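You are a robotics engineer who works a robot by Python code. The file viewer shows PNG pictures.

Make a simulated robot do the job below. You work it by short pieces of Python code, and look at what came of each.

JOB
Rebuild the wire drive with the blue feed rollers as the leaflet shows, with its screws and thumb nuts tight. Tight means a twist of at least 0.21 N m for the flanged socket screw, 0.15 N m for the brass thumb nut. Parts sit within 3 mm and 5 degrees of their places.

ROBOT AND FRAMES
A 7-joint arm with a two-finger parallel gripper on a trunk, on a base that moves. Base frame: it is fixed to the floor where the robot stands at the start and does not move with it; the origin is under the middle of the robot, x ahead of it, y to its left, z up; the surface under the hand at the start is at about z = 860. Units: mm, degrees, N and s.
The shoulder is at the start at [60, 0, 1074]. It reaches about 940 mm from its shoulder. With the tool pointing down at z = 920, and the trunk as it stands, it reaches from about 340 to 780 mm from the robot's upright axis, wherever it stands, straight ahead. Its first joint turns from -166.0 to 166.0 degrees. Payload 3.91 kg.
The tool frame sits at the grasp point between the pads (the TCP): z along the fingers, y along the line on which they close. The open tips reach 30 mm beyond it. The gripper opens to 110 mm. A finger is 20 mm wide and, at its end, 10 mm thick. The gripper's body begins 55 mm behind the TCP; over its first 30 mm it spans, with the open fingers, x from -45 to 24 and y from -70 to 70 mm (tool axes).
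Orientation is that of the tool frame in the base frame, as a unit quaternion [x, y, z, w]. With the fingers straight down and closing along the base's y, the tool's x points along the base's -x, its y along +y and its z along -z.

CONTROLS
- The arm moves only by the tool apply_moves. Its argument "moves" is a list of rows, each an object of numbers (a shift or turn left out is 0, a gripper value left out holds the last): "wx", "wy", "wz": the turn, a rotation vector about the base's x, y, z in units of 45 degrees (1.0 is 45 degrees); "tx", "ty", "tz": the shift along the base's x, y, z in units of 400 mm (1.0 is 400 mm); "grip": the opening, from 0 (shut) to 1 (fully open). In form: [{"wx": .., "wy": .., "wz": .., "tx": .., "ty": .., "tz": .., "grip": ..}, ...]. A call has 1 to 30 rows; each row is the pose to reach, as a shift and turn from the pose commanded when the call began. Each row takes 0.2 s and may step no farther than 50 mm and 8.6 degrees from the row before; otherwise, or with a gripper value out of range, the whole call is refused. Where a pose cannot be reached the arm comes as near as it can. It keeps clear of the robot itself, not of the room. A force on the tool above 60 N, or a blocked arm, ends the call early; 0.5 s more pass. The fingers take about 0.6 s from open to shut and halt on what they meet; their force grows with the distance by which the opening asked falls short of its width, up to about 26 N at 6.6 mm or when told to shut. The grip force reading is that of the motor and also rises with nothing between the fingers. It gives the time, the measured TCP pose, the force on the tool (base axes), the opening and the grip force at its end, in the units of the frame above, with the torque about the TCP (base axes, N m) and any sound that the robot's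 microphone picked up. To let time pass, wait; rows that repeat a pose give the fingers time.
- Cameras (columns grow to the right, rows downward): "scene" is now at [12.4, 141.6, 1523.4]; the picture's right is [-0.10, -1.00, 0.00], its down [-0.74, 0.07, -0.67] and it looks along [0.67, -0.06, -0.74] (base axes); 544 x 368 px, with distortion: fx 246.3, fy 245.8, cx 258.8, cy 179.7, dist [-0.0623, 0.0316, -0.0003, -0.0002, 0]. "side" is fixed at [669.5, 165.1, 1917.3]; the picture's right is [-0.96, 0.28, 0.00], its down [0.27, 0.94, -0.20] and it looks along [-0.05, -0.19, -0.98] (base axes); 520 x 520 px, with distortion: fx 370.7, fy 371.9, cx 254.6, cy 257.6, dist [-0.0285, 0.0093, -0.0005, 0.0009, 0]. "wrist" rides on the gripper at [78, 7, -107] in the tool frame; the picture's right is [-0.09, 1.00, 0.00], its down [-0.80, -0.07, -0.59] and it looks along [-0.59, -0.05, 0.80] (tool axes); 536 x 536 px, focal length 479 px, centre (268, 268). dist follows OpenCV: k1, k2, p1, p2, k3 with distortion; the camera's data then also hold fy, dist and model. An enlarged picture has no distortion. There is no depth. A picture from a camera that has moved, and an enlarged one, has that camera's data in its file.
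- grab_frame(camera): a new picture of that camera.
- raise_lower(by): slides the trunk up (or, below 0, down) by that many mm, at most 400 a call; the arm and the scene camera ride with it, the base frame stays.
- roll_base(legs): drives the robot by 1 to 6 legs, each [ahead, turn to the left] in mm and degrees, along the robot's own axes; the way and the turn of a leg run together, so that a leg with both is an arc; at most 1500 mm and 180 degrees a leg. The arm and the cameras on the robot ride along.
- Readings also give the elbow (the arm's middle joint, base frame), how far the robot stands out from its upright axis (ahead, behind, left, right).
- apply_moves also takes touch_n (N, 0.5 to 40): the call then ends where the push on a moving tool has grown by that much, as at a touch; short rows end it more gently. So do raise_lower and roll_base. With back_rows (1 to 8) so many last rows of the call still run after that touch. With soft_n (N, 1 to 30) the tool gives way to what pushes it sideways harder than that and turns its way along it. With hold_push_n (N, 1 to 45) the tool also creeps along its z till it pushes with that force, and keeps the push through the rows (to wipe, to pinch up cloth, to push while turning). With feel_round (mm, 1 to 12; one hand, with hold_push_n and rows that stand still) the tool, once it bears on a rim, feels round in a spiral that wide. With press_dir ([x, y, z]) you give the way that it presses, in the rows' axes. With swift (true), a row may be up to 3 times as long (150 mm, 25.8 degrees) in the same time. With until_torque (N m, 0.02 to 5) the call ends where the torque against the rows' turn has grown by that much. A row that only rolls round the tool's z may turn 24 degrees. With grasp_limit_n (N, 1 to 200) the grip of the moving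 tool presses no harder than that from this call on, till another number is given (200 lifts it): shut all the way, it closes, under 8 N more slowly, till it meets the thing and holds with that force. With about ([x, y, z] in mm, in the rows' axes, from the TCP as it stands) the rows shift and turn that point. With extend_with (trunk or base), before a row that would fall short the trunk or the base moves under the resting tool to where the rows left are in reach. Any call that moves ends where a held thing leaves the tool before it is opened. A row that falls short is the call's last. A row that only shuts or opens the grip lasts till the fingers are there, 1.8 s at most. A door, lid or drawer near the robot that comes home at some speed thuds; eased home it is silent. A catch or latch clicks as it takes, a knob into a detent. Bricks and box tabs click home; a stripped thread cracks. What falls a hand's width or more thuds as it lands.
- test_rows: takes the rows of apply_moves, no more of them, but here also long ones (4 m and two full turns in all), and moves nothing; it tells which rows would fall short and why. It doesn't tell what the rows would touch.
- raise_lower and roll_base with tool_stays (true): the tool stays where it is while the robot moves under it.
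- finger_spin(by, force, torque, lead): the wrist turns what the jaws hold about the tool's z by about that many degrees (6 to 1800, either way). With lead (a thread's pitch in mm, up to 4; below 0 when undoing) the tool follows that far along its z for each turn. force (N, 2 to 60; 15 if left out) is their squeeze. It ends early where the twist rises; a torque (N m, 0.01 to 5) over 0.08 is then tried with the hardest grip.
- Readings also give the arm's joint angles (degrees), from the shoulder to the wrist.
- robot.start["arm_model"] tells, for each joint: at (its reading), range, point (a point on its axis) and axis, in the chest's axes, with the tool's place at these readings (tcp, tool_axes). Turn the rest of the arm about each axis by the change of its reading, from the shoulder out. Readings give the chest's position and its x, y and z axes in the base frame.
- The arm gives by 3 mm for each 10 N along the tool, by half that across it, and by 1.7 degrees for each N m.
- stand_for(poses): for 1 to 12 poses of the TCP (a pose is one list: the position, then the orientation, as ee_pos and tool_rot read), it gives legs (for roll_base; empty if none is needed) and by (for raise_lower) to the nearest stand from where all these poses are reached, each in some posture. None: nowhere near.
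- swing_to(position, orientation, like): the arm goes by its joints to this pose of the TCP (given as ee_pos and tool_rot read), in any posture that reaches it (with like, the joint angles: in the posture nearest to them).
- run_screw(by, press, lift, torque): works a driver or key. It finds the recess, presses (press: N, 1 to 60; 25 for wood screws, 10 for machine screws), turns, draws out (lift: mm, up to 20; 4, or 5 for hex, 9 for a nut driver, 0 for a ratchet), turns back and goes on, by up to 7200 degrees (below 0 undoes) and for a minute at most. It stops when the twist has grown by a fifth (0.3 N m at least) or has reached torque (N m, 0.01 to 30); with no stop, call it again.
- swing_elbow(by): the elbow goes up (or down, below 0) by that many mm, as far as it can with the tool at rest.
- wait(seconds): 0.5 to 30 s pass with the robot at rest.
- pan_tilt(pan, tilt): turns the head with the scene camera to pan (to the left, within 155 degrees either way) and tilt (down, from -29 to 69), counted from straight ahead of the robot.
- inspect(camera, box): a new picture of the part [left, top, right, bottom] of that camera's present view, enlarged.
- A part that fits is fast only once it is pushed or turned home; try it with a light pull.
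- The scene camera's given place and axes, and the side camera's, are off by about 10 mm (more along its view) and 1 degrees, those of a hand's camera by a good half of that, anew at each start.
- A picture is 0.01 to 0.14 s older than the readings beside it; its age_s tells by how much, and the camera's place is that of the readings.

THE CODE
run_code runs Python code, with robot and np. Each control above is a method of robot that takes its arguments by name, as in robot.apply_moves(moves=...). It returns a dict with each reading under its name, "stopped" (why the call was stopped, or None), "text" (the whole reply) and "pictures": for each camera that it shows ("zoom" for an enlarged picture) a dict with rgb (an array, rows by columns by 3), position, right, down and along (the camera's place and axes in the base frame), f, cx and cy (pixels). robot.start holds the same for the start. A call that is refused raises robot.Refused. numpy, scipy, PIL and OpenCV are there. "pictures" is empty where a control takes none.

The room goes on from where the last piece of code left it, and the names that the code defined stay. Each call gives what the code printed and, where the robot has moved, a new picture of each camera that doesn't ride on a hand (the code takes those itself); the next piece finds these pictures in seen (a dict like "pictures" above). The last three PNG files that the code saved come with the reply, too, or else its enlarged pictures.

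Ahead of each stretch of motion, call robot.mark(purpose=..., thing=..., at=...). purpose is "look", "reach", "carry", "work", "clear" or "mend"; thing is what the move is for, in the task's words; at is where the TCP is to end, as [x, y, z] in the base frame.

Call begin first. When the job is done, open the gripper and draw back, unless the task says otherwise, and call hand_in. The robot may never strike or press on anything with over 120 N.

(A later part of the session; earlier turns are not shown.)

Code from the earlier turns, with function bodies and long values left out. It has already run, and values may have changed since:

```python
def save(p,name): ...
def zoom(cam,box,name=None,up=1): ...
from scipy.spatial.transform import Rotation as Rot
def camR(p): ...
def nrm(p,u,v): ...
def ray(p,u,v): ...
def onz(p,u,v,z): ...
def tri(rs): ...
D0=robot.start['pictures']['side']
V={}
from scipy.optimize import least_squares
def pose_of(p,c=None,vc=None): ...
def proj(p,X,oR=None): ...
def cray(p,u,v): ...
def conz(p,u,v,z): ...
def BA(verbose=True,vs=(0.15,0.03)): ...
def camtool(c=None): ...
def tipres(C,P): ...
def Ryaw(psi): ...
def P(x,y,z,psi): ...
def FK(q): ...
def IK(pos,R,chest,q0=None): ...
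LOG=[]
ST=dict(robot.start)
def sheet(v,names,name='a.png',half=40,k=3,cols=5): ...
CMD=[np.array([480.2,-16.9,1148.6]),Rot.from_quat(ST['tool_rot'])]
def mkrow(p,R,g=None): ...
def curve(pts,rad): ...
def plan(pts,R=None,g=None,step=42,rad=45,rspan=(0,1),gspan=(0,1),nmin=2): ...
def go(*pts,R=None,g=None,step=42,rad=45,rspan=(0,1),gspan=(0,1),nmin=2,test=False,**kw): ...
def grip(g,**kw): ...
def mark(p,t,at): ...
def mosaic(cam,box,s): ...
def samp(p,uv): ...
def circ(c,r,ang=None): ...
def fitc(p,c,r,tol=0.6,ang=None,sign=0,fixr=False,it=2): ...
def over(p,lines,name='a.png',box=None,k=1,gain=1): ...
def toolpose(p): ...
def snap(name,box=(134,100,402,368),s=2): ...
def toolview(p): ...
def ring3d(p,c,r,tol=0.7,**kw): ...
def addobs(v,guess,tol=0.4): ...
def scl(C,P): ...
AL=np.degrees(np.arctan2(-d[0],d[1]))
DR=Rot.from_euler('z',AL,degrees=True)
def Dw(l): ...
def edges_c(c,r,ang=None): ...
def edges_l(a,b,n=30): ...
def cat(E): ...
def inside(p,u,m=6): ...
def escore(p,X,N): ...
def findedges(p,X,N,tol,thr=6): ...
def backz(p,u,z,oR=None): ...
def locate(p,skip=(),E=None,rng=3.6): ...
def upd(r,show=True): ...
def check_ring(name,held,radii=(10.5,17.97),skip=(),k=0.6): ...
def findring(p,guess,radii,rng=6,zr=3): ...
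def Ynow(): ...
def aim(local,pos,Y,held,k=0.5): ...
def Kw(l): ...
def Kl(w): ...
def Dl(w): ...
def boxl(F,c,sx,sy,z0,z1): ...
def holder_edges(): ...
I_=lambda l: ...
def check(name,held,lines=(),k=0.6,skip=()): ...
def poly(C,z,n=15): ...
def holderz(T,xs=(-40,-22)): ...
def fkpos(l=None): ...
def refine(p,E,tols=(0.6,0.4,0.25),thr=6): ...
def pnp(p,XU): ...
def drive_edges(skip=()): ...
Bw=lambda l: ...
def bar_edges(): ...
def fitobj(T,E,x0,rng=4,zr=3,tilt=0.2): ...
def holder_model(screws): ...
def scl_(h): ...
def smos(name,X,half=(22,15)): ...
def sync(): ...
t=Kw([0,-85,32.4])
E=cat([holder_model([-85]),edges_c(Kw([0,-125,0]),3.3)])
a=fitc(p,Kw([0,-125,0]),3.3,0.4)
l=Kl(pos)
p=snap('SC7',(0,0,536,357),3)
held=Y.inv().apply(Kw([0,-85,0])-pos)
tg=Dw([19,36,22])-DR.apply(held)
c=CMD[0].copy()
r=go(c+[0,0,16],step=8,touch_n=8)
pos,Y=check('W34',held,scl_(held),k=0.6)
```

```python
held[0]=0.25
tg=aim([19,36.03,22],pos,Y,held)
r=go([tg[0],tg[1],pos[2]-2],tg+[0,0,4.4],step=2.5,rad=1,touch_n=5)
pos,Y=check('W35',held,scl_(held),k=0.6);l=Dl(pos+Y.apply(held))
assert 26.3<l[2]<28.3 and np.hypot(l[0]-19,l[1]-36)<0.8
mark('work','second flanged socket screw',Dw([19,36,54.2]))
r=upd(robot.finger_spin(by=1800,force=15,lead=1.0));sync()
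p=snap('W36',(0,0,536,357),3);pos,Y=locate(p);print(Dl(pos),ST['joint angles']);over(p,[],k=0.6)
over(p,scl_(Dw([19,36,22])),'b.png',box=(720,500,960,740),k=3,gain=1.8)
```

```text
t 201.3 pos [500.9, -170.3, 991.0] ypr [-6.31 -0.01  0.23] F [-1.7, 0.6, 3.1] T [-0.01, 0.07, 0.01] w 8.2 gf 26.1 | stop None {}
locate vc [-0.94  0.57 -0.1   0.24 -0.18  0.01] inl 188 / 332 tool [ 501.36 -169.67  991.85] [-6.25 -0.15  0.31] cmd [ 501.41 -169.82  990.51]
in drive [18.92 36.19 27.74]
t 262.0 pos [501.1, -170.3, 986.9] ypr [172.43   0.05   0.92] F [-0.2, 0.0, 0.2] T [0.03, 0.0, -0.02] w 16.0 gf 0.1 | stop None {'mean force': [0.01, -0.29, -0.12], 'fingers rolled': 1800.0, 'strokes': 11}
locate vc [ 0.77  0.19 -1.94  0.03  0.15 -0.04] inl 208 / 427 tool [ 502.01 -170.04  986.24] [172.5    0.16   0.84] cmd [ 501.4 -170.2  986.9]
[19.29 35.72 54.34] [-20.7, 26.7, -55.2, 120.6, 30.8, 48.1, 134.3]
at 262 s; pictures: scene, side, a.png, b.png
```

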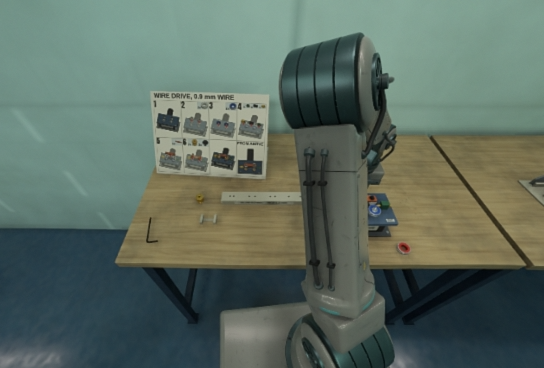

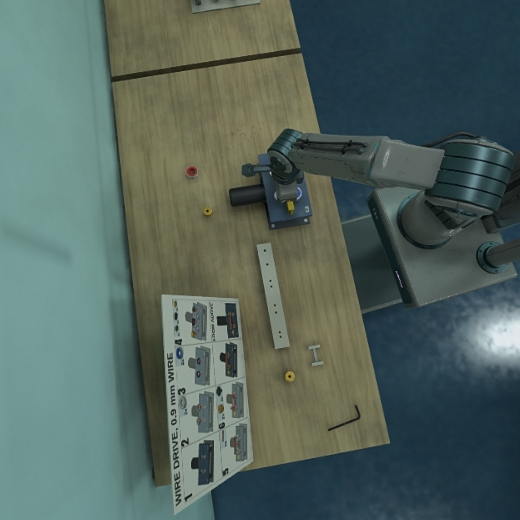

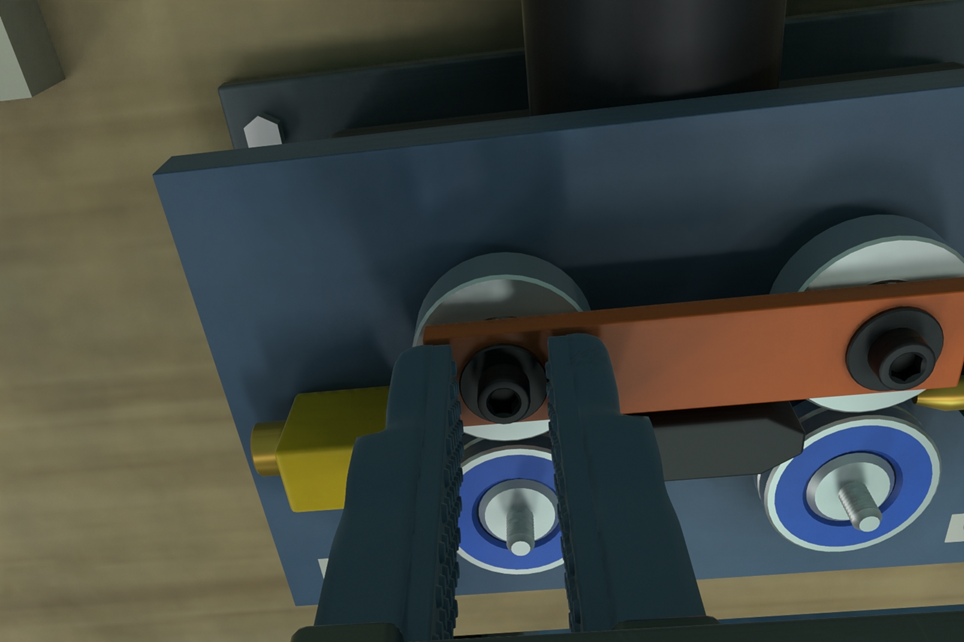

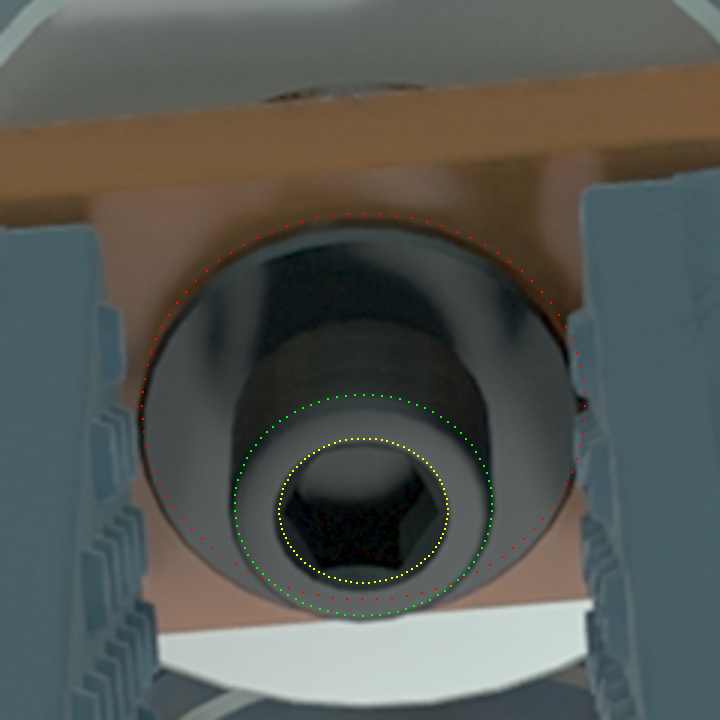

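```python
r=upd(robot.finger_spin(by=400,force=15,lead=1.0));sync()
p=snap('W37',(0,0,536,357),3);pos,Y=locate(p);print(Dl(pos),ST['joint angles'])
over(p,scl_(Dw([19,36,22])),'b.png',box=(720,500,960,740),k=3,gain=1.8)
z=zoom('side',[322,398,366,442]);z['cam']='side';z['cx']-=.5;z['cy']-=.5;z['vc']=V['D0']['vc'];V['D1']=z;over(z,[],'a.png',k=2,gain=1.6)
z=smos('S2',np.array([510,455,862.]),(26,18));over(z,[],'c.png',k=2,gain=1.6)
```

```text
t 285.1 pos [501.1, -170.7, 986.6] ypr [-83.52   0.3    1.04] F [-0.6, 0.1, 0.6] T [-0.01, 0.02, 0.01] w 16.5 gf 0.0 | stop it turns too hard, or the strokes slip, at about 0.11 N m {'mean force': [0.08, 0.15, -0.07], 'fingers rolled': 242.0, 'strokes': 5}
locate vc [-1.36  0.6  -0.7   0.07 -0.01 -0.  ] inl 156 / 285 tool [ 502.01 -170.58  985.83] [-83.38   0.18   1.16] cmd [ 501.26 -170.59  986.34]
[19.34 35.18 53.94] [-2.0, 20.0, -31.5, 120.4, 16.0, 44.2, 43.7]
at 285 s; pictures: scene, side, b.png, a.png, c.png
```

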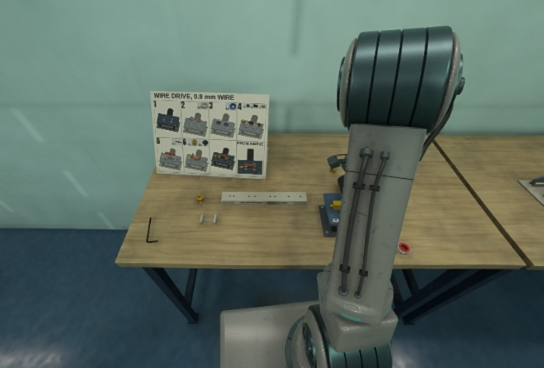

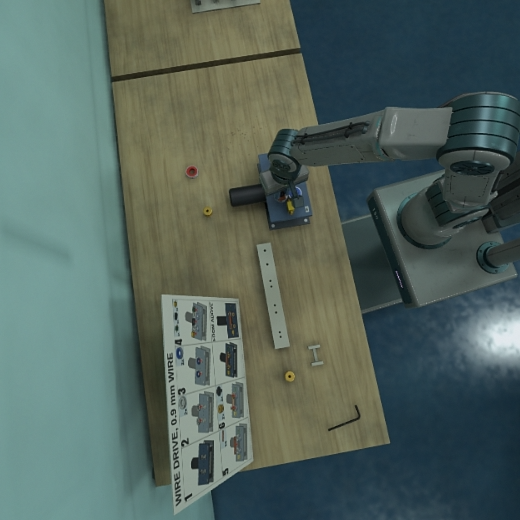

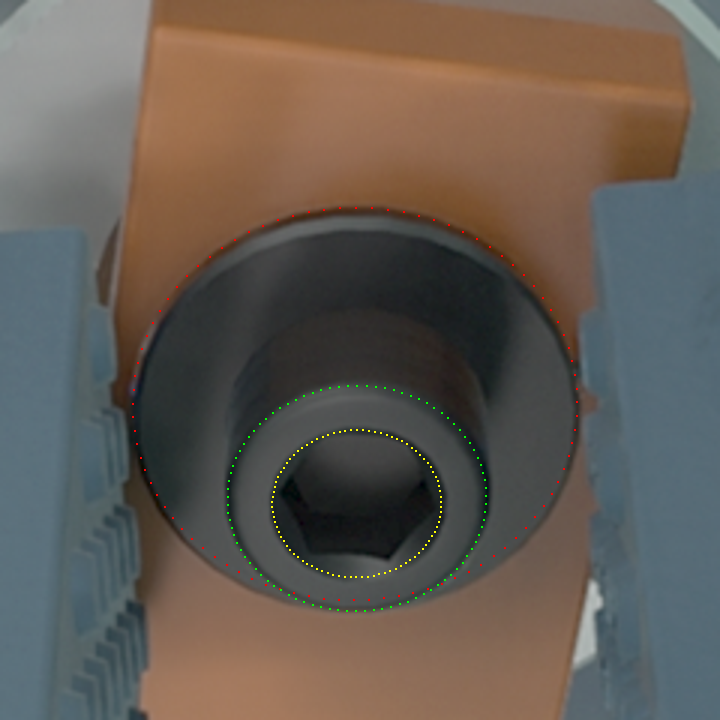

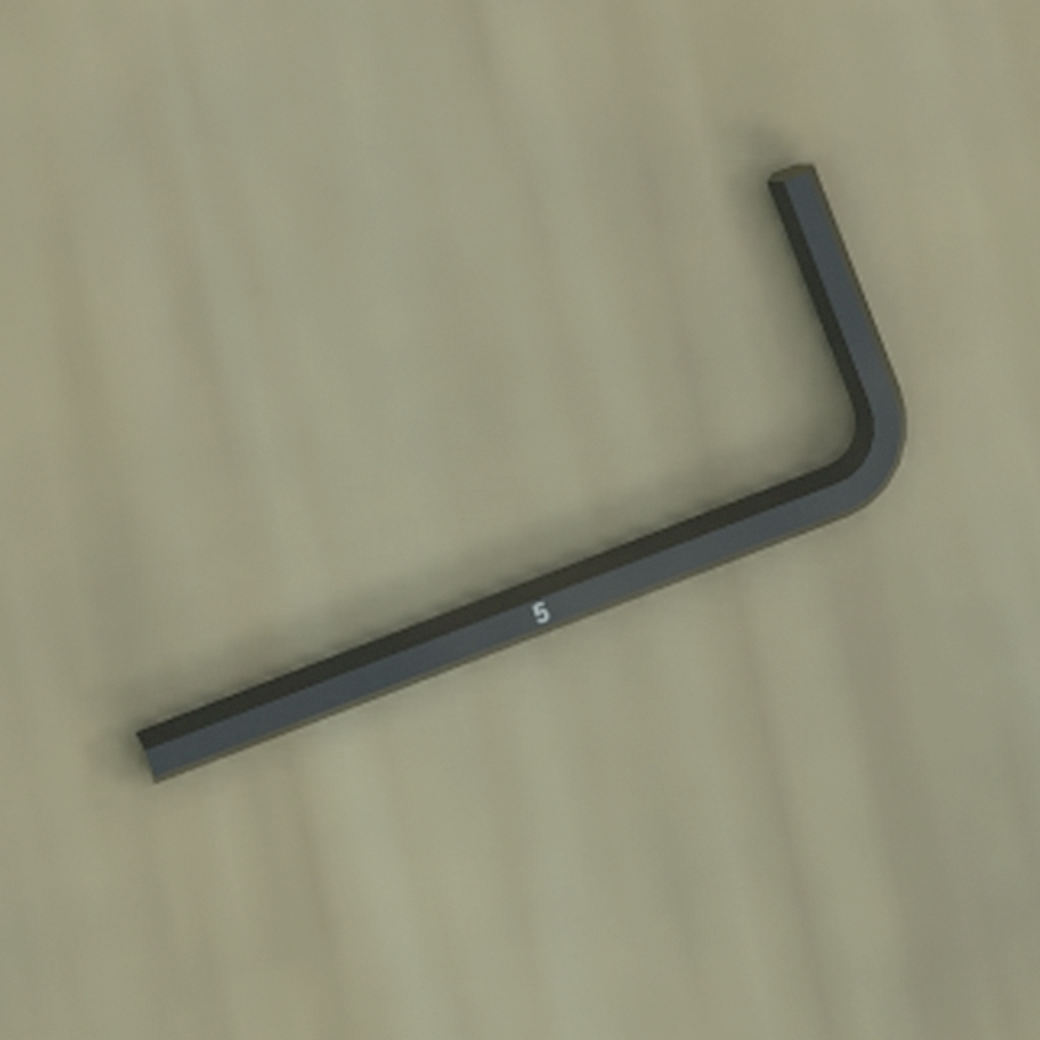

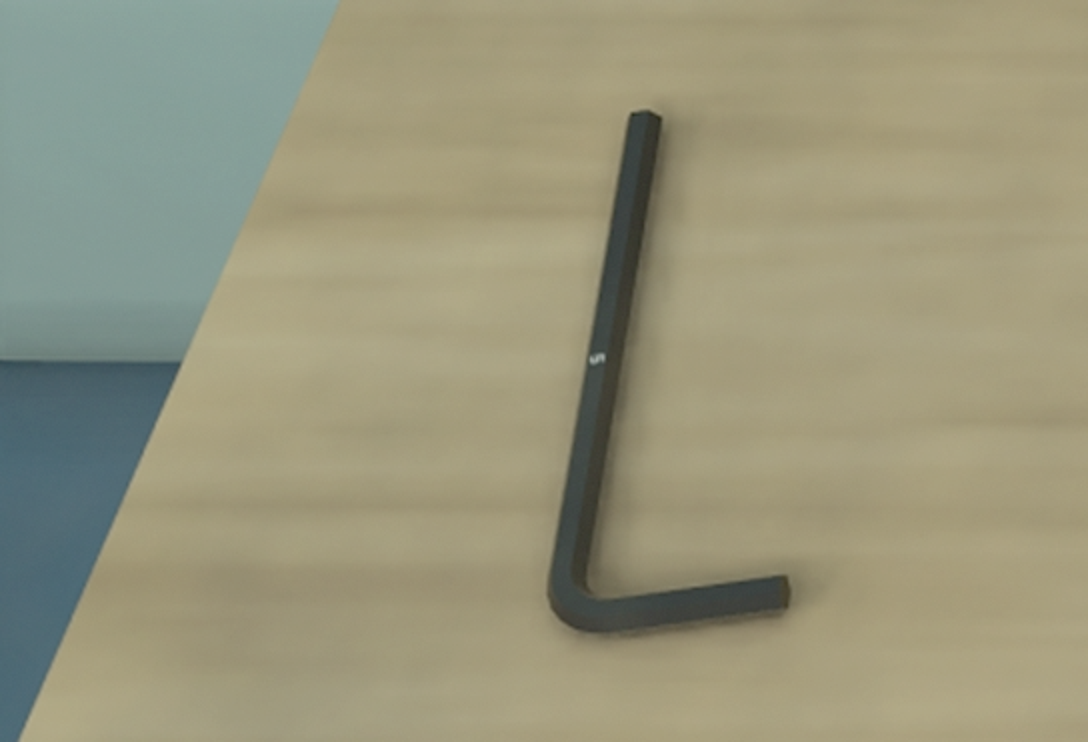

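```python
CMD[0]=pos.copy()
TZ=859.9
z=V['D1'];kt=conz(z,150/2-.25,765/2-.25,TZ+5);ka=conz(z,843/2-.25,495/2-.25,TZ+5);ks=conz(z,800/2-.25,178/2-.25,TZ+5)
ku=(kt-ka)/np.linalg.norm(kt-ka);kc=kt+ku*((ks-kt)@ku);KAP=np.degrees(np.arctan2(ku[1],ku[0]));print(kt,kc,ks,KAP,np.linalg.norm(kt-kc),np.linalg.norm(ks-kc))
z=V['S2'];print(conz(z,638/2,112/2,TZ+5),conz(z,782/2,586/2,TZ+5))
KEY0=(kc-[0,0,2.5],KAP)
def Rtilt(yaw,th):
    # fingers lean toward the yaw direction by th (below 0: back toward the camera side)
    return Rot.from_euler('z',yaw,degrees=True)*Rot.from_euler('y',-th,degrees=True)*Ryaw(0)
TH=33
Rp=Rtilt(KAP,TH);print(Rp.as_matrix().T)
corner=np.array([9.8,0,30])
gp=kc+ku*25;gp[2]=TZ+0.3;Pp=gp-Rp.apply(corner);print('pick',Pp,'cam',Pp+Rp.apply(camtool()[0]),camtool()[0])
Ri=Rtilt(-60,TH-90);print(Ri.as_matrix().T)
tip_t=Rp.inv().apply(kt-[0,0,2.5]-Pp);print('tip in tool',tip_t,Ri.apply(Rp.inv().apply(ku)))
Pi=Kw([0,-85,-15])-Ri.apply(tip_t);print(Pi)
ch=np.array(ST['chest position'])
for n,pp,R in [('pick',Pp,Rp),('ins',Pi,Ri),('insup',Pi+[0,0,60],Ri),('regrip',Kw([0,-85,70]),Ryaw(-150))]:
    print(n,IK(pp,R,ch,[0,30,0,100,0,50,60]))
for y in (-70,70):
    for x in (-45,24): print(Dl(Pi+Ri.apply([x,y,-55])),Pi+Ri.apply([x,y,-55]))
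```

```text
[556.43 455.94 864.9 ] [464.06 450.02 864.9 ] [466.15 417.38 864.9 ] 3.666862377052447 92.56130524449817 32.70767881998711
[556.68 456.79 864.9 ] [466.5  417.65 864.9 ]
[[-0.84 -0.05 -0.54]
 [-0.06  1.   -0.  ]
 [ 0.54  0.03 -0.84]]
pick [480.91 451.1  890.7 ] cam [351.03 447.06 939.66] [  82.25    4.27 -111.79]
[[-0.27  0.47  0.84]
 [ 0.87  0.5   0.  ]
 [-0.42  0.73 -0.54]]
tip in tool [-48.06  -0.    64.95] [-0.  0. -1.]
[599.66 -33.53 941.07]
pick (array([-61.44,  41.58,   0.  , 104.93, -64.41,  30.71, 113.95]), np.float64(2.6836267321096667e-13))
ins (array([18.15, 51.29,  0.  , 85.62, 34.04, 91.65, 27.14]), np.float64(2.5235152261733735e-13))
insup (array([18.15, 45.55,  0.  , 85.4 , 34.28, 96.59, 30.5 ]), np.float64(7.663274280780198e-12))
regrip (array([  1.17,  26.37,  -0.  , 113.38,  -0.  ,  40.25, 148.84]), np.float64(7.671282124754634e-13))
[86.75 83.78  1.38] [ 574.36 -129.7   933.28]
[ 64.49 114.06  59.25] [555.57 -97.16 991.15]
[199.54 166.71   1.38] [695.6  -59.7  933.28]
[177.28 196.99  59.25] [676.81 -27.16 991.15]
at 285 s; pictures: none, as the robot has not moved
```

```python
gp=kc+ku*28;gp[2]=TZ+0.3;Pp=gp-Rp.apply(corner)
c=CMD[0].copy()
mark('reach','hex key',Pp)
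go([c[0],c[1],1025],Pp+[0,0,85],Pp+[0,0,14],rad=35,R=Rp,g=18,rspan=(0.06,0.88),gspan=(0.1,0.12))
print(ST['joint angles'],fkpos(),CMD[0],np.degrees((Rot.from_quat(ST['tool_rot'])*Rp.inv()).as_rotvec()))
def keylines(c,R):
    # key frame: origin at the corner of the two axes, x toward the long tip, short leg along -y
    L=[]
    for a in np.radians(np.arange(0,360,60)):
        o,h=2.887*np.cos(a),2.887*np.sin(a)
        L+=[np.linspace([8,o,h],[92.6,o,h],25),np.linspace([-o,-8,h],[-o,-32.7,h],10)]
        b=a+np.pi/3;o2,h2=2.887*np.cos(b),2.887*np.sin(b)
        L+=[np.linspace([92.6,o,h],[92.6,o2,h2],6),np.linspace([-o,-32.7,h],[-o2,-32.7,h2],6)]
    return c+R.apply(np.vstack(L))
KR0=Rot.from_euler('z',KAP,degrees=True)
p=snap('K1',(0,0,536,357),3);over(p,[keylines(KEY0[0],KR0)],gain=1.4)
```

```text
t 289.6 pos [483.1, 451.2, 906.3] ypr [  4.77 -33.29   2.74] F [-1.5, 0.1, 0.4] T [0.02, 0.0, 0.0] w 16.5 gf 0.0 | stop None {}
[-71.6, 40.7, -13.5, 105.0, -50.2, 25.3, 103.0] [482.13 451.31 905.49] [483.9  451.29 904.7 ] [ 0.15 -0.38  0.32]
at 290 s; pictures: scene, side, a.png
```

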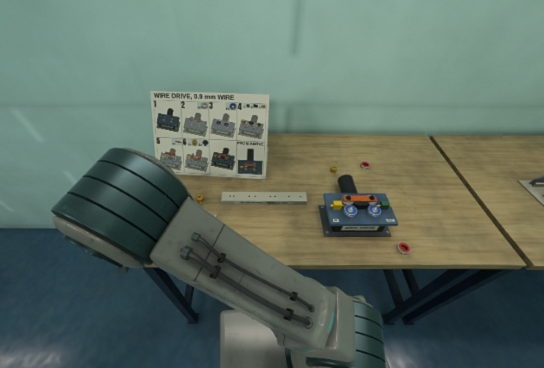

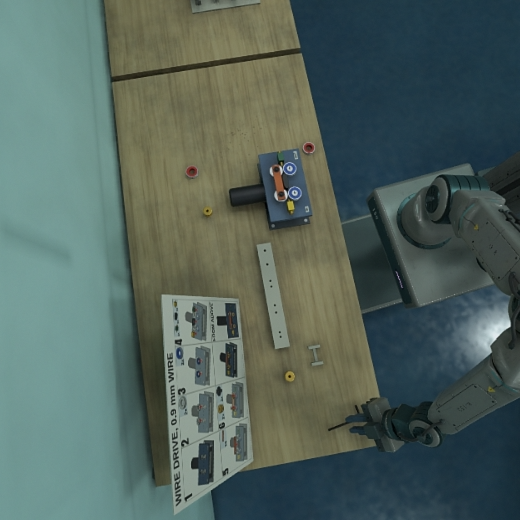

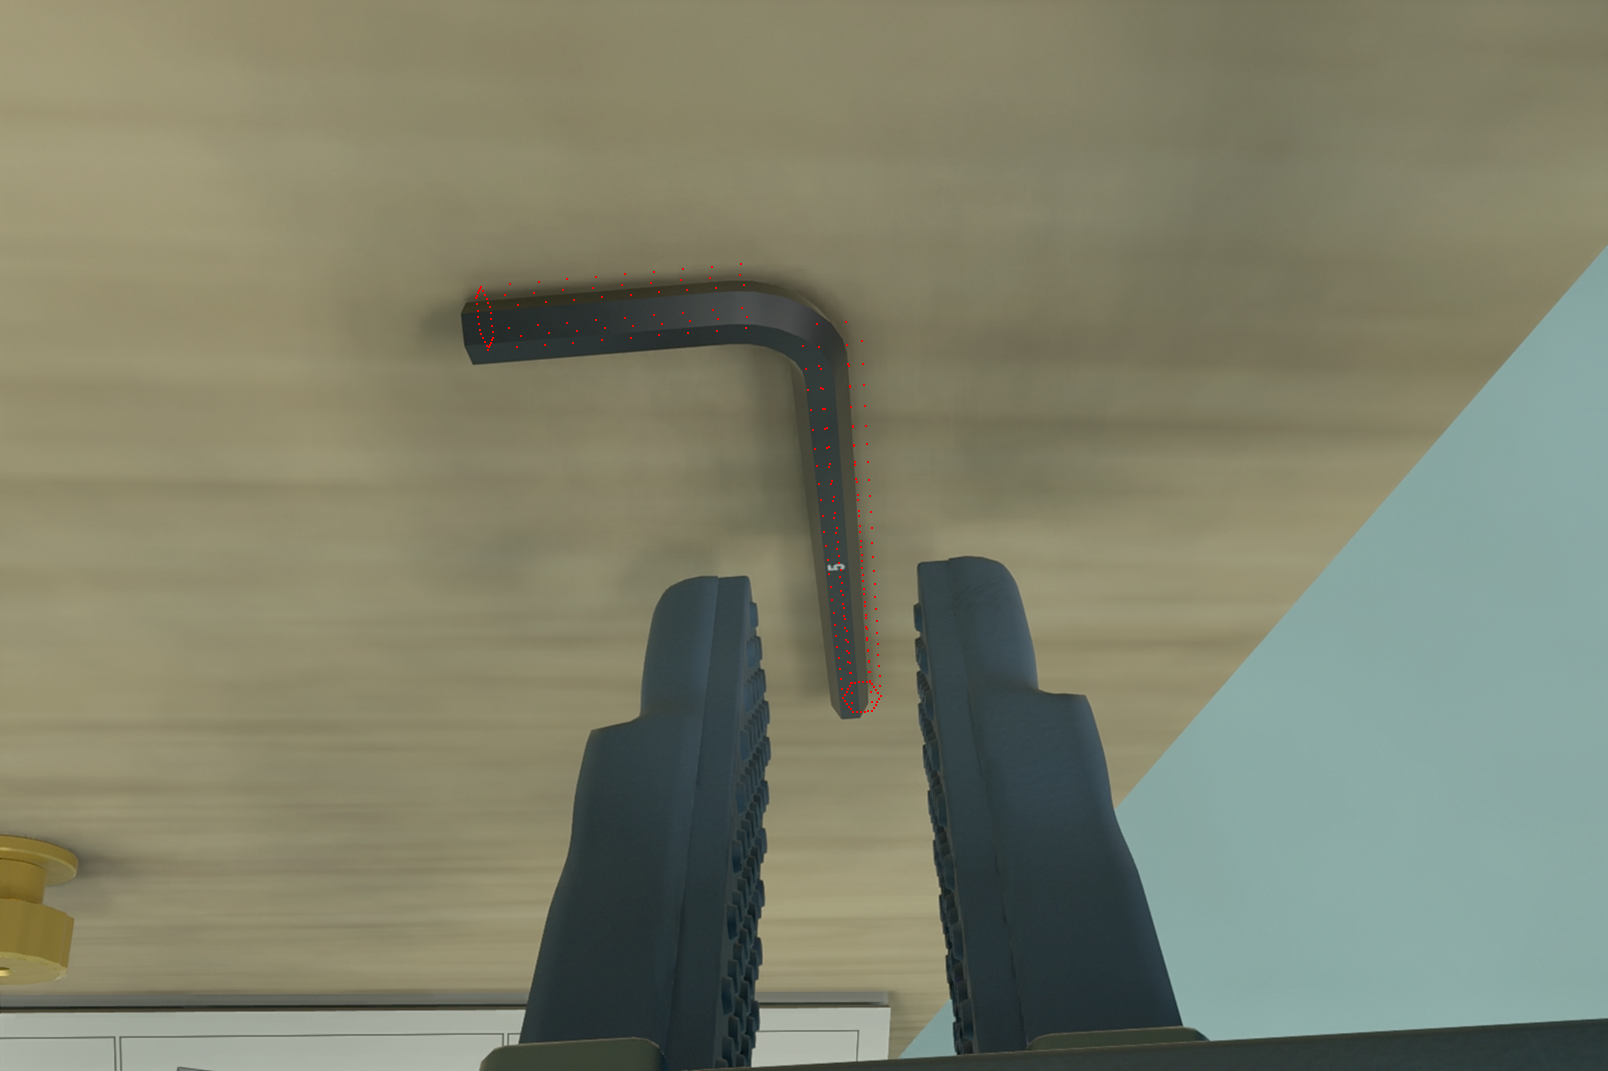

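```python
tp=toolpose(p)
for uv in [(820,390),(836,567),(851,718)]: print(tp[1].inv().apply(conz(p,*uv,TZ+6)-tp[0]))
CMD[1]=Rot.from_rotvec(np.radians([0.12,-0.35,0.3]))*CMD[1]
r=go(Pp+[0,-0.2,-3],R=Rp,step=3,touch_n=3)
p=snap('K2',(0,0,536,357),3);over(p,[],gain=1.4,box=(400,300,1200,900),k=1.5)
z=zoom('side',[322,398,376,452],'b.png',1.6);print(fkpos())
```

```text
[30.33  0.32 28.29]
[ 0.66 -0.11 47.8 ]
[-38.23  -0.46  73.38]
t 292.1 pos [484.3, 450.2, 890.3] ypr [  4.73 -32.68   2.7 ] F [0.8, 0.0, 0.3] T [-0.05, -0.03, 0.0] w 16.6 gf 0.0 | stop stopped in row 9: the force on the tool changed by as much as was asked; the commanded pose now lies on the row's line, as far along as the tool got {}
[483.26 451.46 890.55]
at 292 s; pictures: scene, side, a.png, b.png
```

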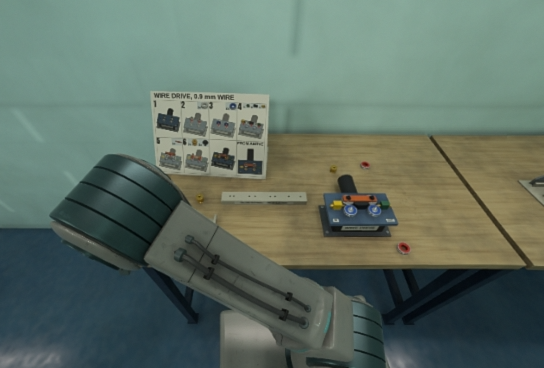

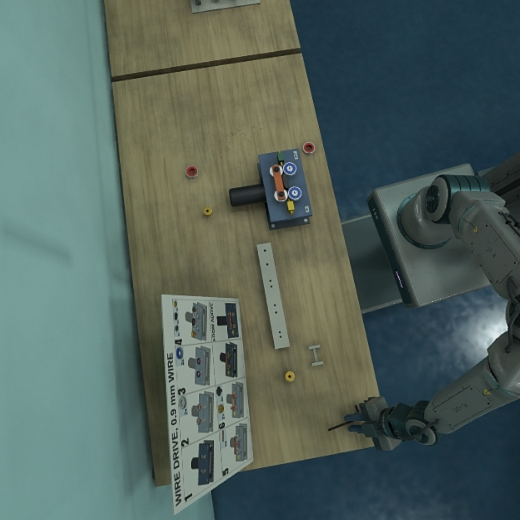

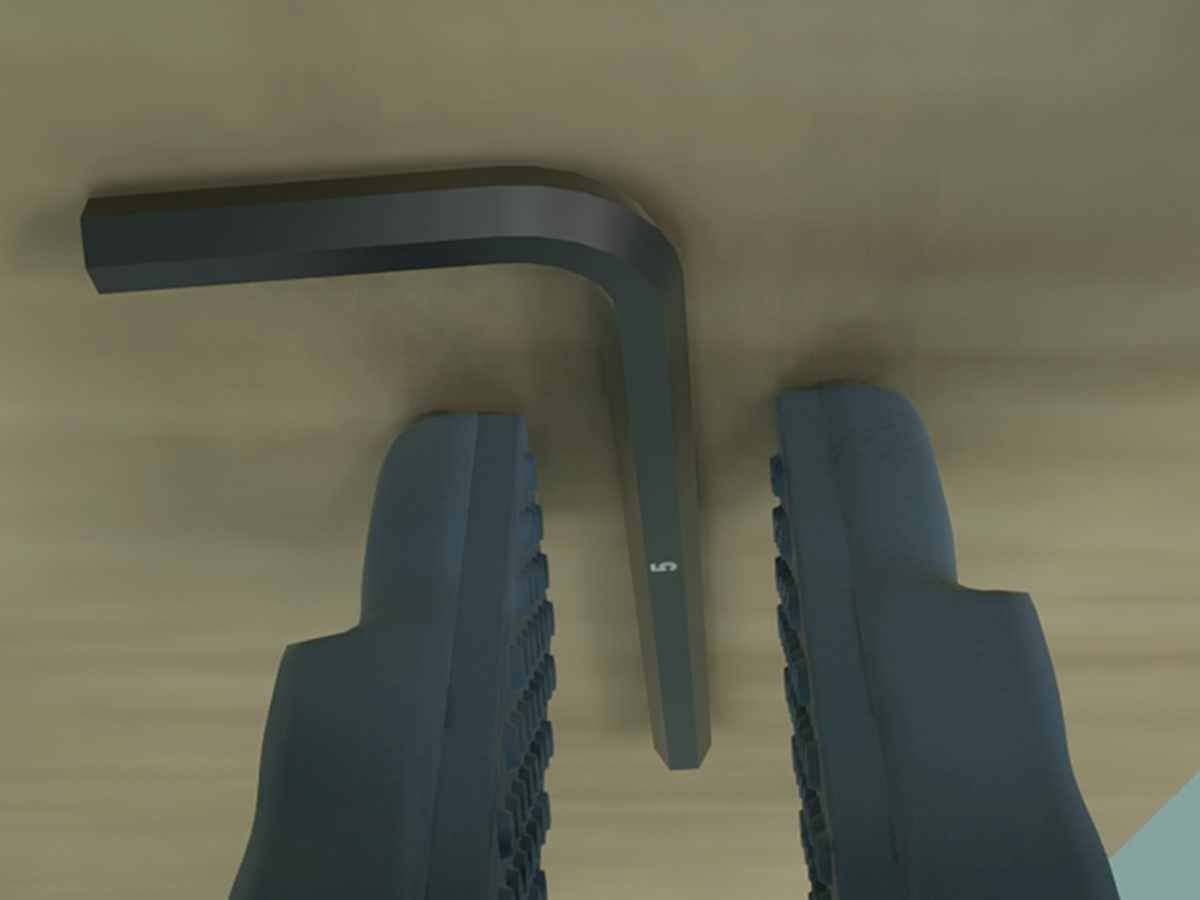

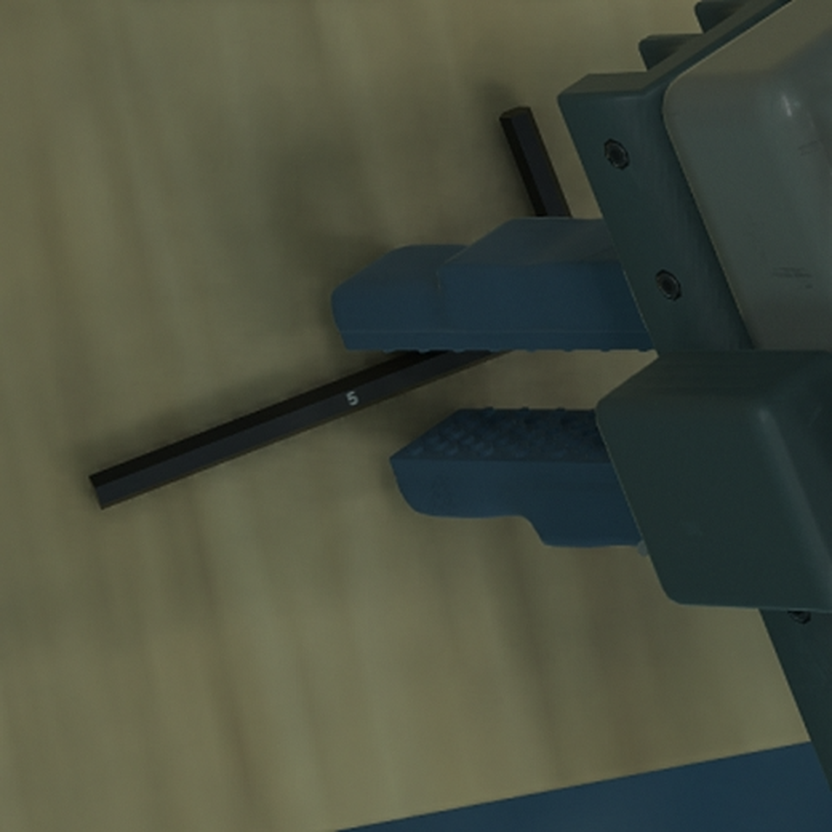

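```python
CMD[0]=(fkpos()+ST['ee_pos'])/2;PICK=(CMD[0].copy(),CMD[1])
grip(0)
p=snap('K3',(134,100,402,300),3);over(p,[],'b.png',gain=1.4)
print(ST['width']);assert 3<ST['width']<6.5
mark('carry','hex key',Pi)
go(CMD[0]+[0,0,22],step=8)
p=snap('K4',(134,100,402,300),3);over(p,[],'a.png',gain=1.4)
z=zoom('side',[322,398,376,452],'c.png',1.6)
```

```text
t 292.6 pos [484.3, 450.3, 890.4] ypr [  4.7  -32.68   2.57] F [-0.6, 0.0, 1.0] T [0.01, 0.03, 0.0] w 4.9 gf 26.2 | stop None {'mean force': [-0.11, -0.38, 0.74]}
4.9
t 294.1 pos [482.9, 452.5, 912.5] ypr [  4.73 -32.57   2.7 ] F [-0.1, 1.1, -0.2] T [-0.02, 0.01, -0.01] w 4.9 gf 25.5 | stop None {}
at 294 s; pictures: scene, side, b.png, a.png, c.png
```

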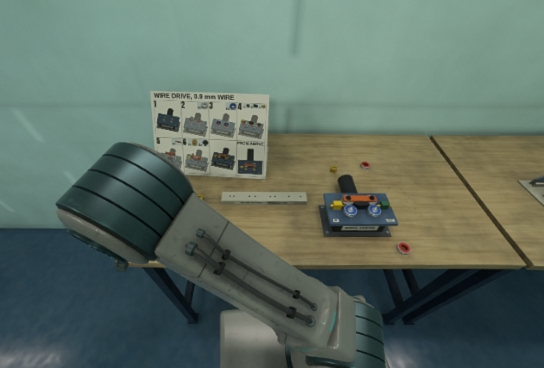

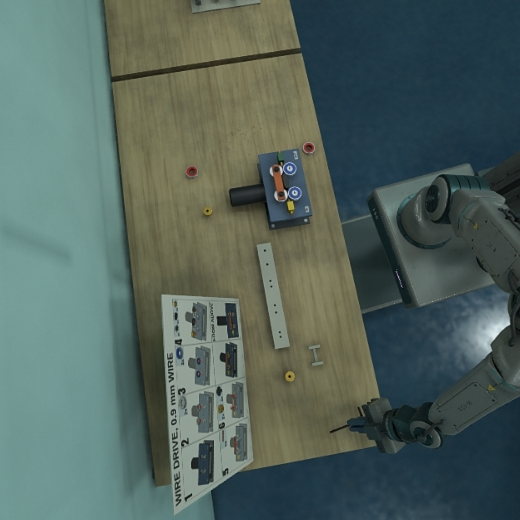

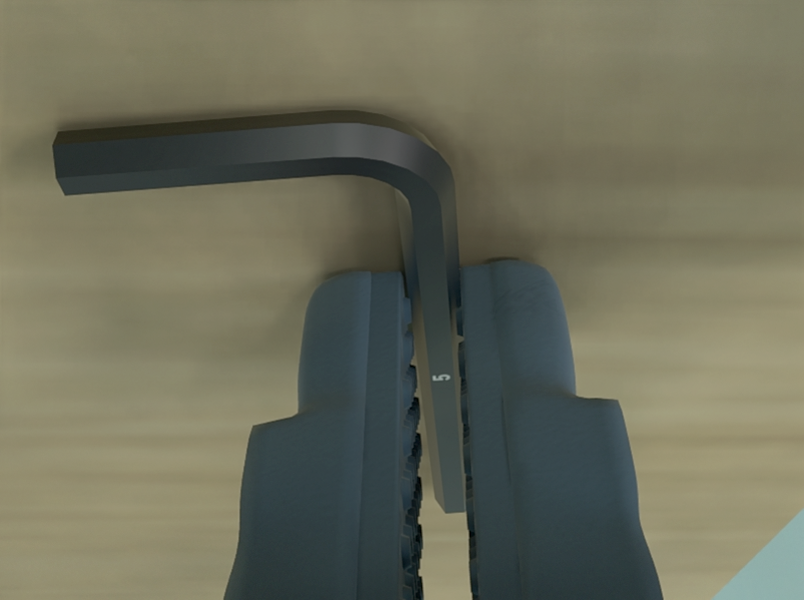

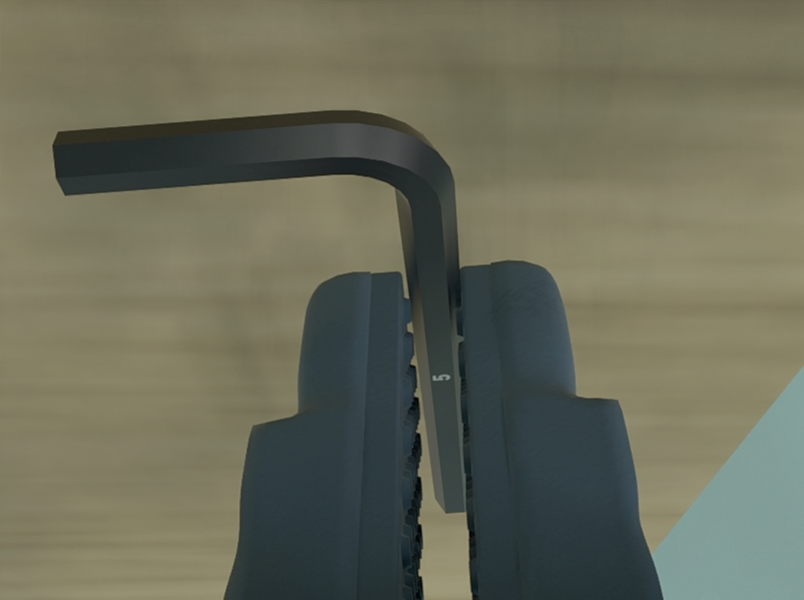

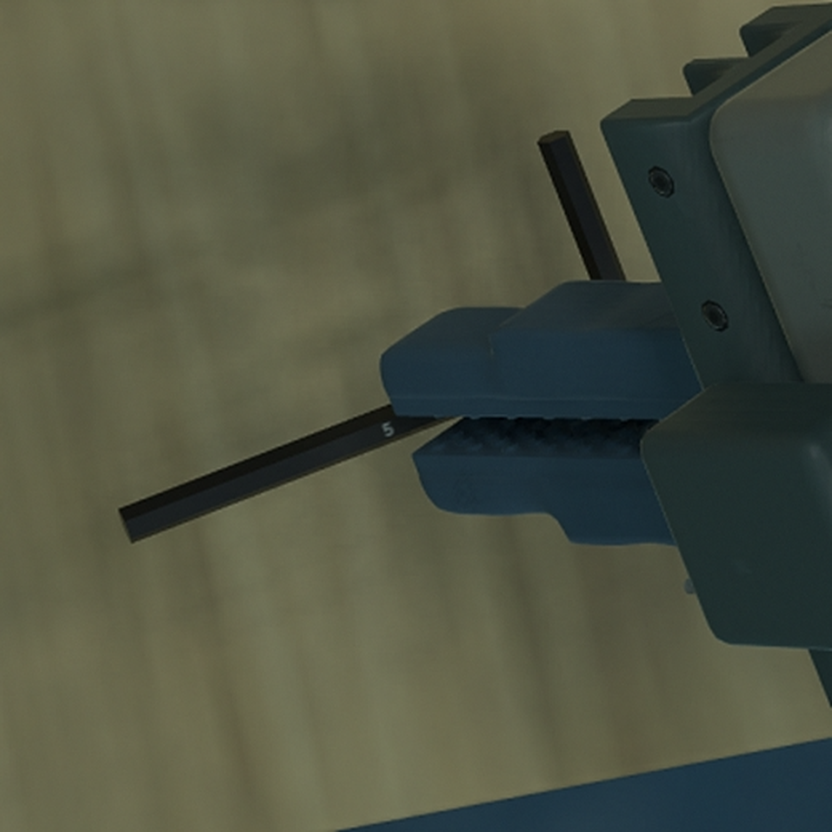

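```python
def tview(p):
    oc,Rc=camtool(np.zeros(6));return dict(rgb=p['rgb'],f=p['f'],cx=p['cx'],cy=p['cy'],cam='wrist',position=oc,right=Rc[:,0],down=Rc[:,1],along=Rc[:,2])
T=tview(V['K4']);Rk3=Rot.concatenate([toolpose(V['K3'])[1],toolpose(V['K2'])[1],Rot.from_quat(LOG[-2]['tool_rot'])]).mean()
R0=Rk3.inv()*KR0;c0=Rk3.inv().apply(KEY0[0]-PICK[0]);dn=Rk3.inv().apply([0,0,-1])
def kp(Ls): return np.array([[1.44,-Ls,2.5],[-1.44,-Ls,2.5],[-2.887,-Ls,0],[-1.44,-Ls,-2.5],[92.6,-1.44,2.5],[92.6,-2.887,0]])
U=np.array([(65,195),(56.5,177),(52.5,146),(58,132),(444.5,512.5),(436,498)])
def f(x):
    R=Rot.from_rotvec(np.radians(x[3:6]))*R0;c=x[:3]
    return np.r_[(proj(T,c+R.apply(kp(x[6])))-U).ravel(),proj(T,c+R.apply([x[7],0,2.5]))-(441,377.5),proj(T,c+R.apply([x[8],2.887,0]))-(457,230),x[3:6]/0.3,(x[6]-32.7)/0.3,(x[7]-44.6)/1,((corner-c-R.apply([28,0,0]))@dn-2.45)/0.15]
s=least_squares(f,np.r_[c0,0,0,0,32.7,44.6,18]);print(c0,s.x,s.fun)
KC=s.x[:3];KRt=Rot.from_rotvec(np.radians(s.x[3:6]))*R0;tip_t=KC+KRt.apply([92.6,0,0]);print(tip_t,KRt.apply([1,0,0]))
over(T,[keylines(KC,KRt)],gain=1.4,k=1.5)
a=Ri.apply(KRt.apply([1,0,0]));Ri=Rot.from_rotvec(np.cross(a,[0,0,-1]))*Ri
Ph=Kw([0,-85,8])-Ri.apply(tip_t);print(Ph)
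c=CMD[0].copy()
rows,_=plan([c+[0,0,90],Ph+[-10,30,55],Ph],R=Ri,step=30,rspan=(0.08,0.9))
print(len(rows),robot.test_rows(moves=rows)['text'])
q=ST['joint angles']
for r in rows[::2]+rows[-1:]:
    pp=c+400*np.array([r['tx'],r['ty'],r['tz']]);R=Rot.from_rotvec(np.radians(45*np.array([r['wx'],r['wy'],r['wz']])))*CMD[1]
    q,e=IK(pp,R,ch,q);print(np.round(pp),'tip',np.round(pp+R.apply(tip_t)),'cam',np.round(pp+R.apply([95,4,-125])),'wrist',np.round(pp+R.apply([0,0,-205])),np.round(q))
```

```text
[31.75  0.54 12.91] [31.83  0.44 12.8   0.09  0.28  0.18 32.82 45.51 16.63] [ 0.26  0.53 -0.43  0.99 -0.02 -0.81  0.32 -0.74  1.02  0.47 -0.95  0.07  0.55 -0.31 -0.65  0.04  0.31  0.95  0.6   0.41  0.91 -0.18]
[-45.82  -0.42  63.24] [-0.84 -0.01  0.54]
[599.32 -33.46 961.26]
23 every row is in reach
[484. 451. 917.] tip [557. 455. 889.] cam [336. 445. 970.] wrist [ 372.  444. 1089.] [-61.  39.  -0. 105. -60.  32. 108.]
[484. 451. 957.] tip [557. 455. 929.] cam [ 336.  445. 1010.] wrist [ 372.  444. 1129.] [-61.  34.   0. 104. -54.  35. 101.]
[ 491.  421. 1002.] tip [558. 421. 962.] cam [ 354.  424. 1079.] wrist [ 408.  407. 1189.] [-55.  27.   0. 105. -31.  35.  82.]
[ 504.  363. 1005.] tip [563. 361. 954.] cam [ 383.  371. 1105.] wrist [ 454.  338. 1202.] [-46.  23.  -0. 109. -10.  33.  64.]
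[ 518.  305. 1007.] tip [567. 302. 946.] cam [ 417.  314. 1127.] wrist [ 499.  264. 1207.] [-35.  21.  -0. 111.  10.  37.  46.]
[ 531.  247. 1009.] tip [569. 246. 940.] cam [ 454.  253. 1145.] wrist [ 542.  188. 1205.] [-24.  21.  -0. 112.  23.  45.  34.]
[ 545.  188. 1010.] tip [570. 191. 937.] cam [ 493.  188. 1159.] wrist [ 582.  109. 1196.] [-13.  23.  -0. 110.  30.  56.  27.]
[ 558.  130. 1012.] tip [571. 138. 936.] cam [ 533.  119. 1167.] wrist [ 617.   29. 1180.] [ -3.  28.  -0. 106.  33.  68.  25.]
[ 572.   72. 1014.] tip [572.  87. 937.] cam [ 572.   48. 1169.] wrist [ 646.  -51. 1160.] [  6.  33.  -0. 100.  35.  80.  26.]
[ 585.   14. 1013.] tip [574.  37. 939.] cam [ 609.  -26. 1163.] wrist [ 669. -130. 1131.] [14. 40. -0. 93. 36. 91. 30.]
[596. -24. 979.] tip [582.   0. 906.] cam [ 625.  -69. 1126.] wrist [ 681. -173. 1090.] [17. 47. -0. 87. 35. 93. 29.]
[599. -33. 961.] tip [586.  -9. 888.] cam [ 628.  -78. 1109.] wrist [ 684. -183. 1073.] [18. 49. -0. 86. 34. 93. 28.]
[599. -33. 961.] tip [586.  -9. 888.] cam [ 628.  -78. 1109.] wrist [ 684. -183. 1073.] [18. 49. -0. 86. 34. 93. 28.]
at 294 s; pictures: scene, side, a.png
```

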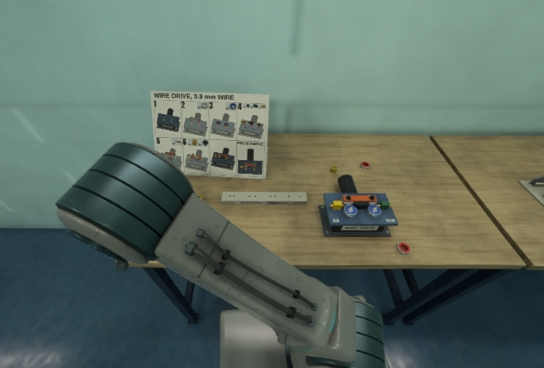

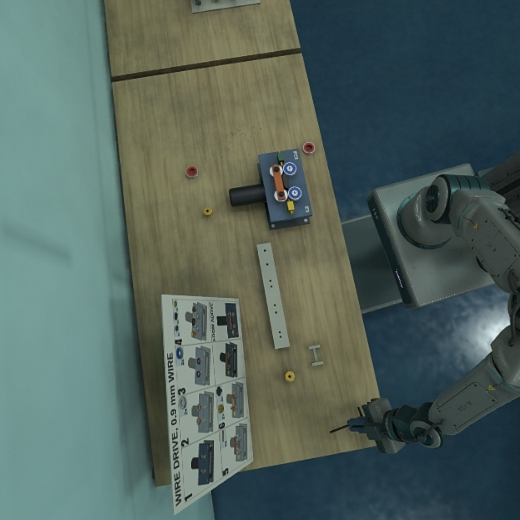

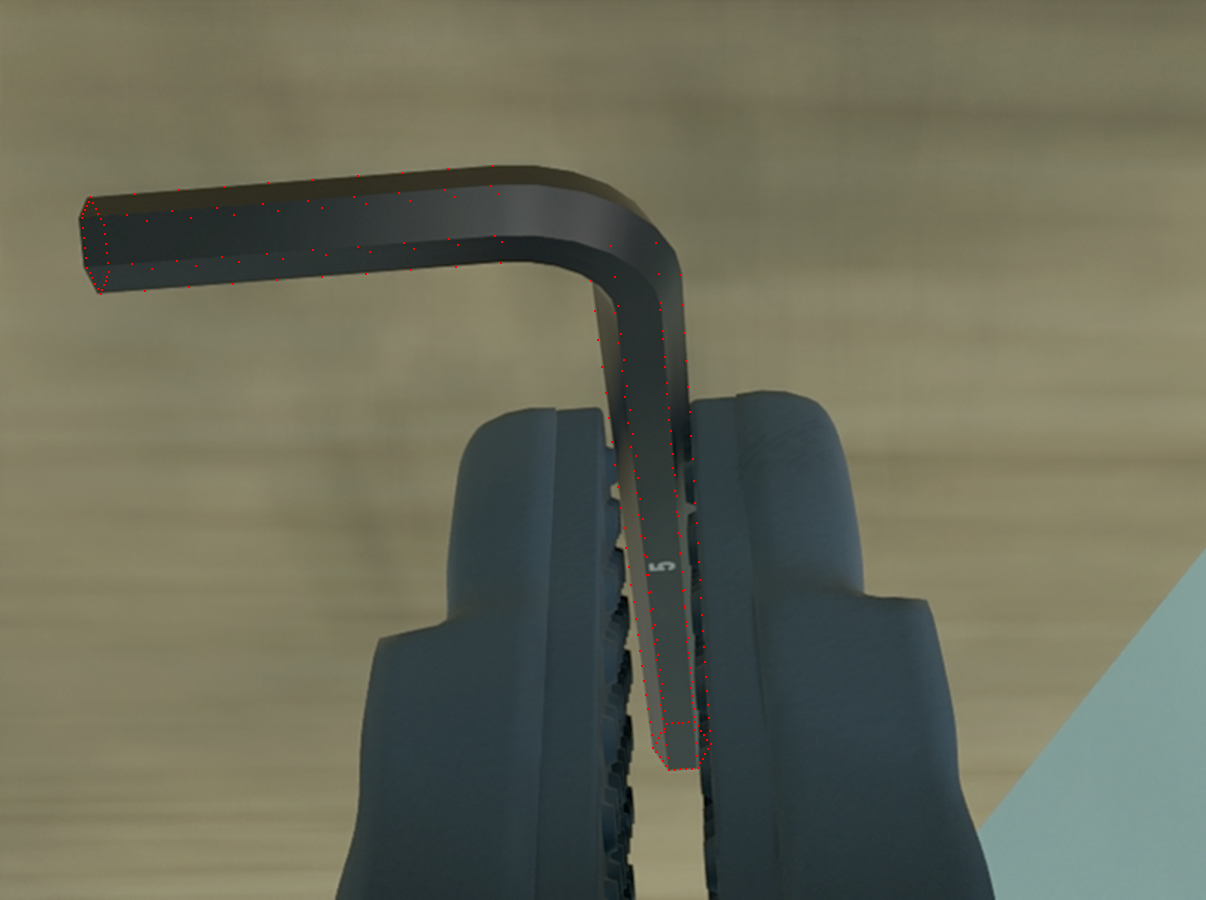

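```python
go(c+[0,0,90],Ph+[-10,30,55],Ph,R=Ri,step=30,rspan=(0.08,0.9))
upd(robot.wait(seconds=0.5))
print(ST['joint angles'],fkpos())
EH=cat([holder_edges()]+[edges_c(Kw([0,y,0]),2.8) for y in (-38,-22,30,50)]+[edges_c(Kw([0,y,0]),3.32) for y in (-125,-85)])
p=snap('K5',(0,0,536,357),3);pos,Y=locate(p,E=EH);R=Y*Ryaw(0)
print('tip',Kl(pos+R.apply(tip_t)),'axis',np.degrees(R.apply(KRt.apply([1,0,0]))[:2]))
KL=keylines(pos+R.apply(KC),R*KRt);over(p,[EH[0],KL],gain=1.2)
def dzoom(name,X,half=22):
    b=dict(D0);b['cam']='side';u=proj(b,X)
    z=zoom('side',[int(u[0]-half),int(u[1]-half),int(u[0]+half),int(u[1]+half)]);z['cam']='side';z['cx']-=.5;z['cy']-=.5;z['vc']=V['D0']['vc'];V[name]=z;return z
over(dzoom('D2',Kw([0,-85,10])),[EH[0],KL],'b.png',k=2,gain=1.4)
over(smos('S3',Kw([0,-85,25]),(27,18)),[EH[0],KL],'c.png',k=2,gain=1.4)
```

```text
t 299.1 pos [599.8, -32.5, 962.3] ypr [-72.06  24.79  53.4 ] F [-0.1, 0.7, -1.2] T [-0.04, 0.0, 0.01] w 4.9 gf 26.3 | stop None {}
t 299.6 pos [599.8, -32.5, 962.2] ypr [-72.06  24.79  53.4 ] F [0.3, 0.0, -0.2] T [-0.01, 0.01, -0.01] w 4.9 gf 26.2 | stop None {'mean force': [-0.2, 0.14, -0.29]}
[24.2, 49.5, 9.2, 86.0, 29.4, 90.8, 31.7] [599.73 -33.22 961.21]
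locate vc [-0.99  0.15 -0.25  0.27 -0.05 -0.11] inl 232 / 429 tool [598.61 -33.14 961.2 ] [-72.01  24.74  53.63] cmd [599.32 -33.46 961.26]
tip [ -0.97 -84.26   8.14] axis [-0.04  0.46]
at 300 s; pictures: scene, side, a.png, b.png, c.png
```

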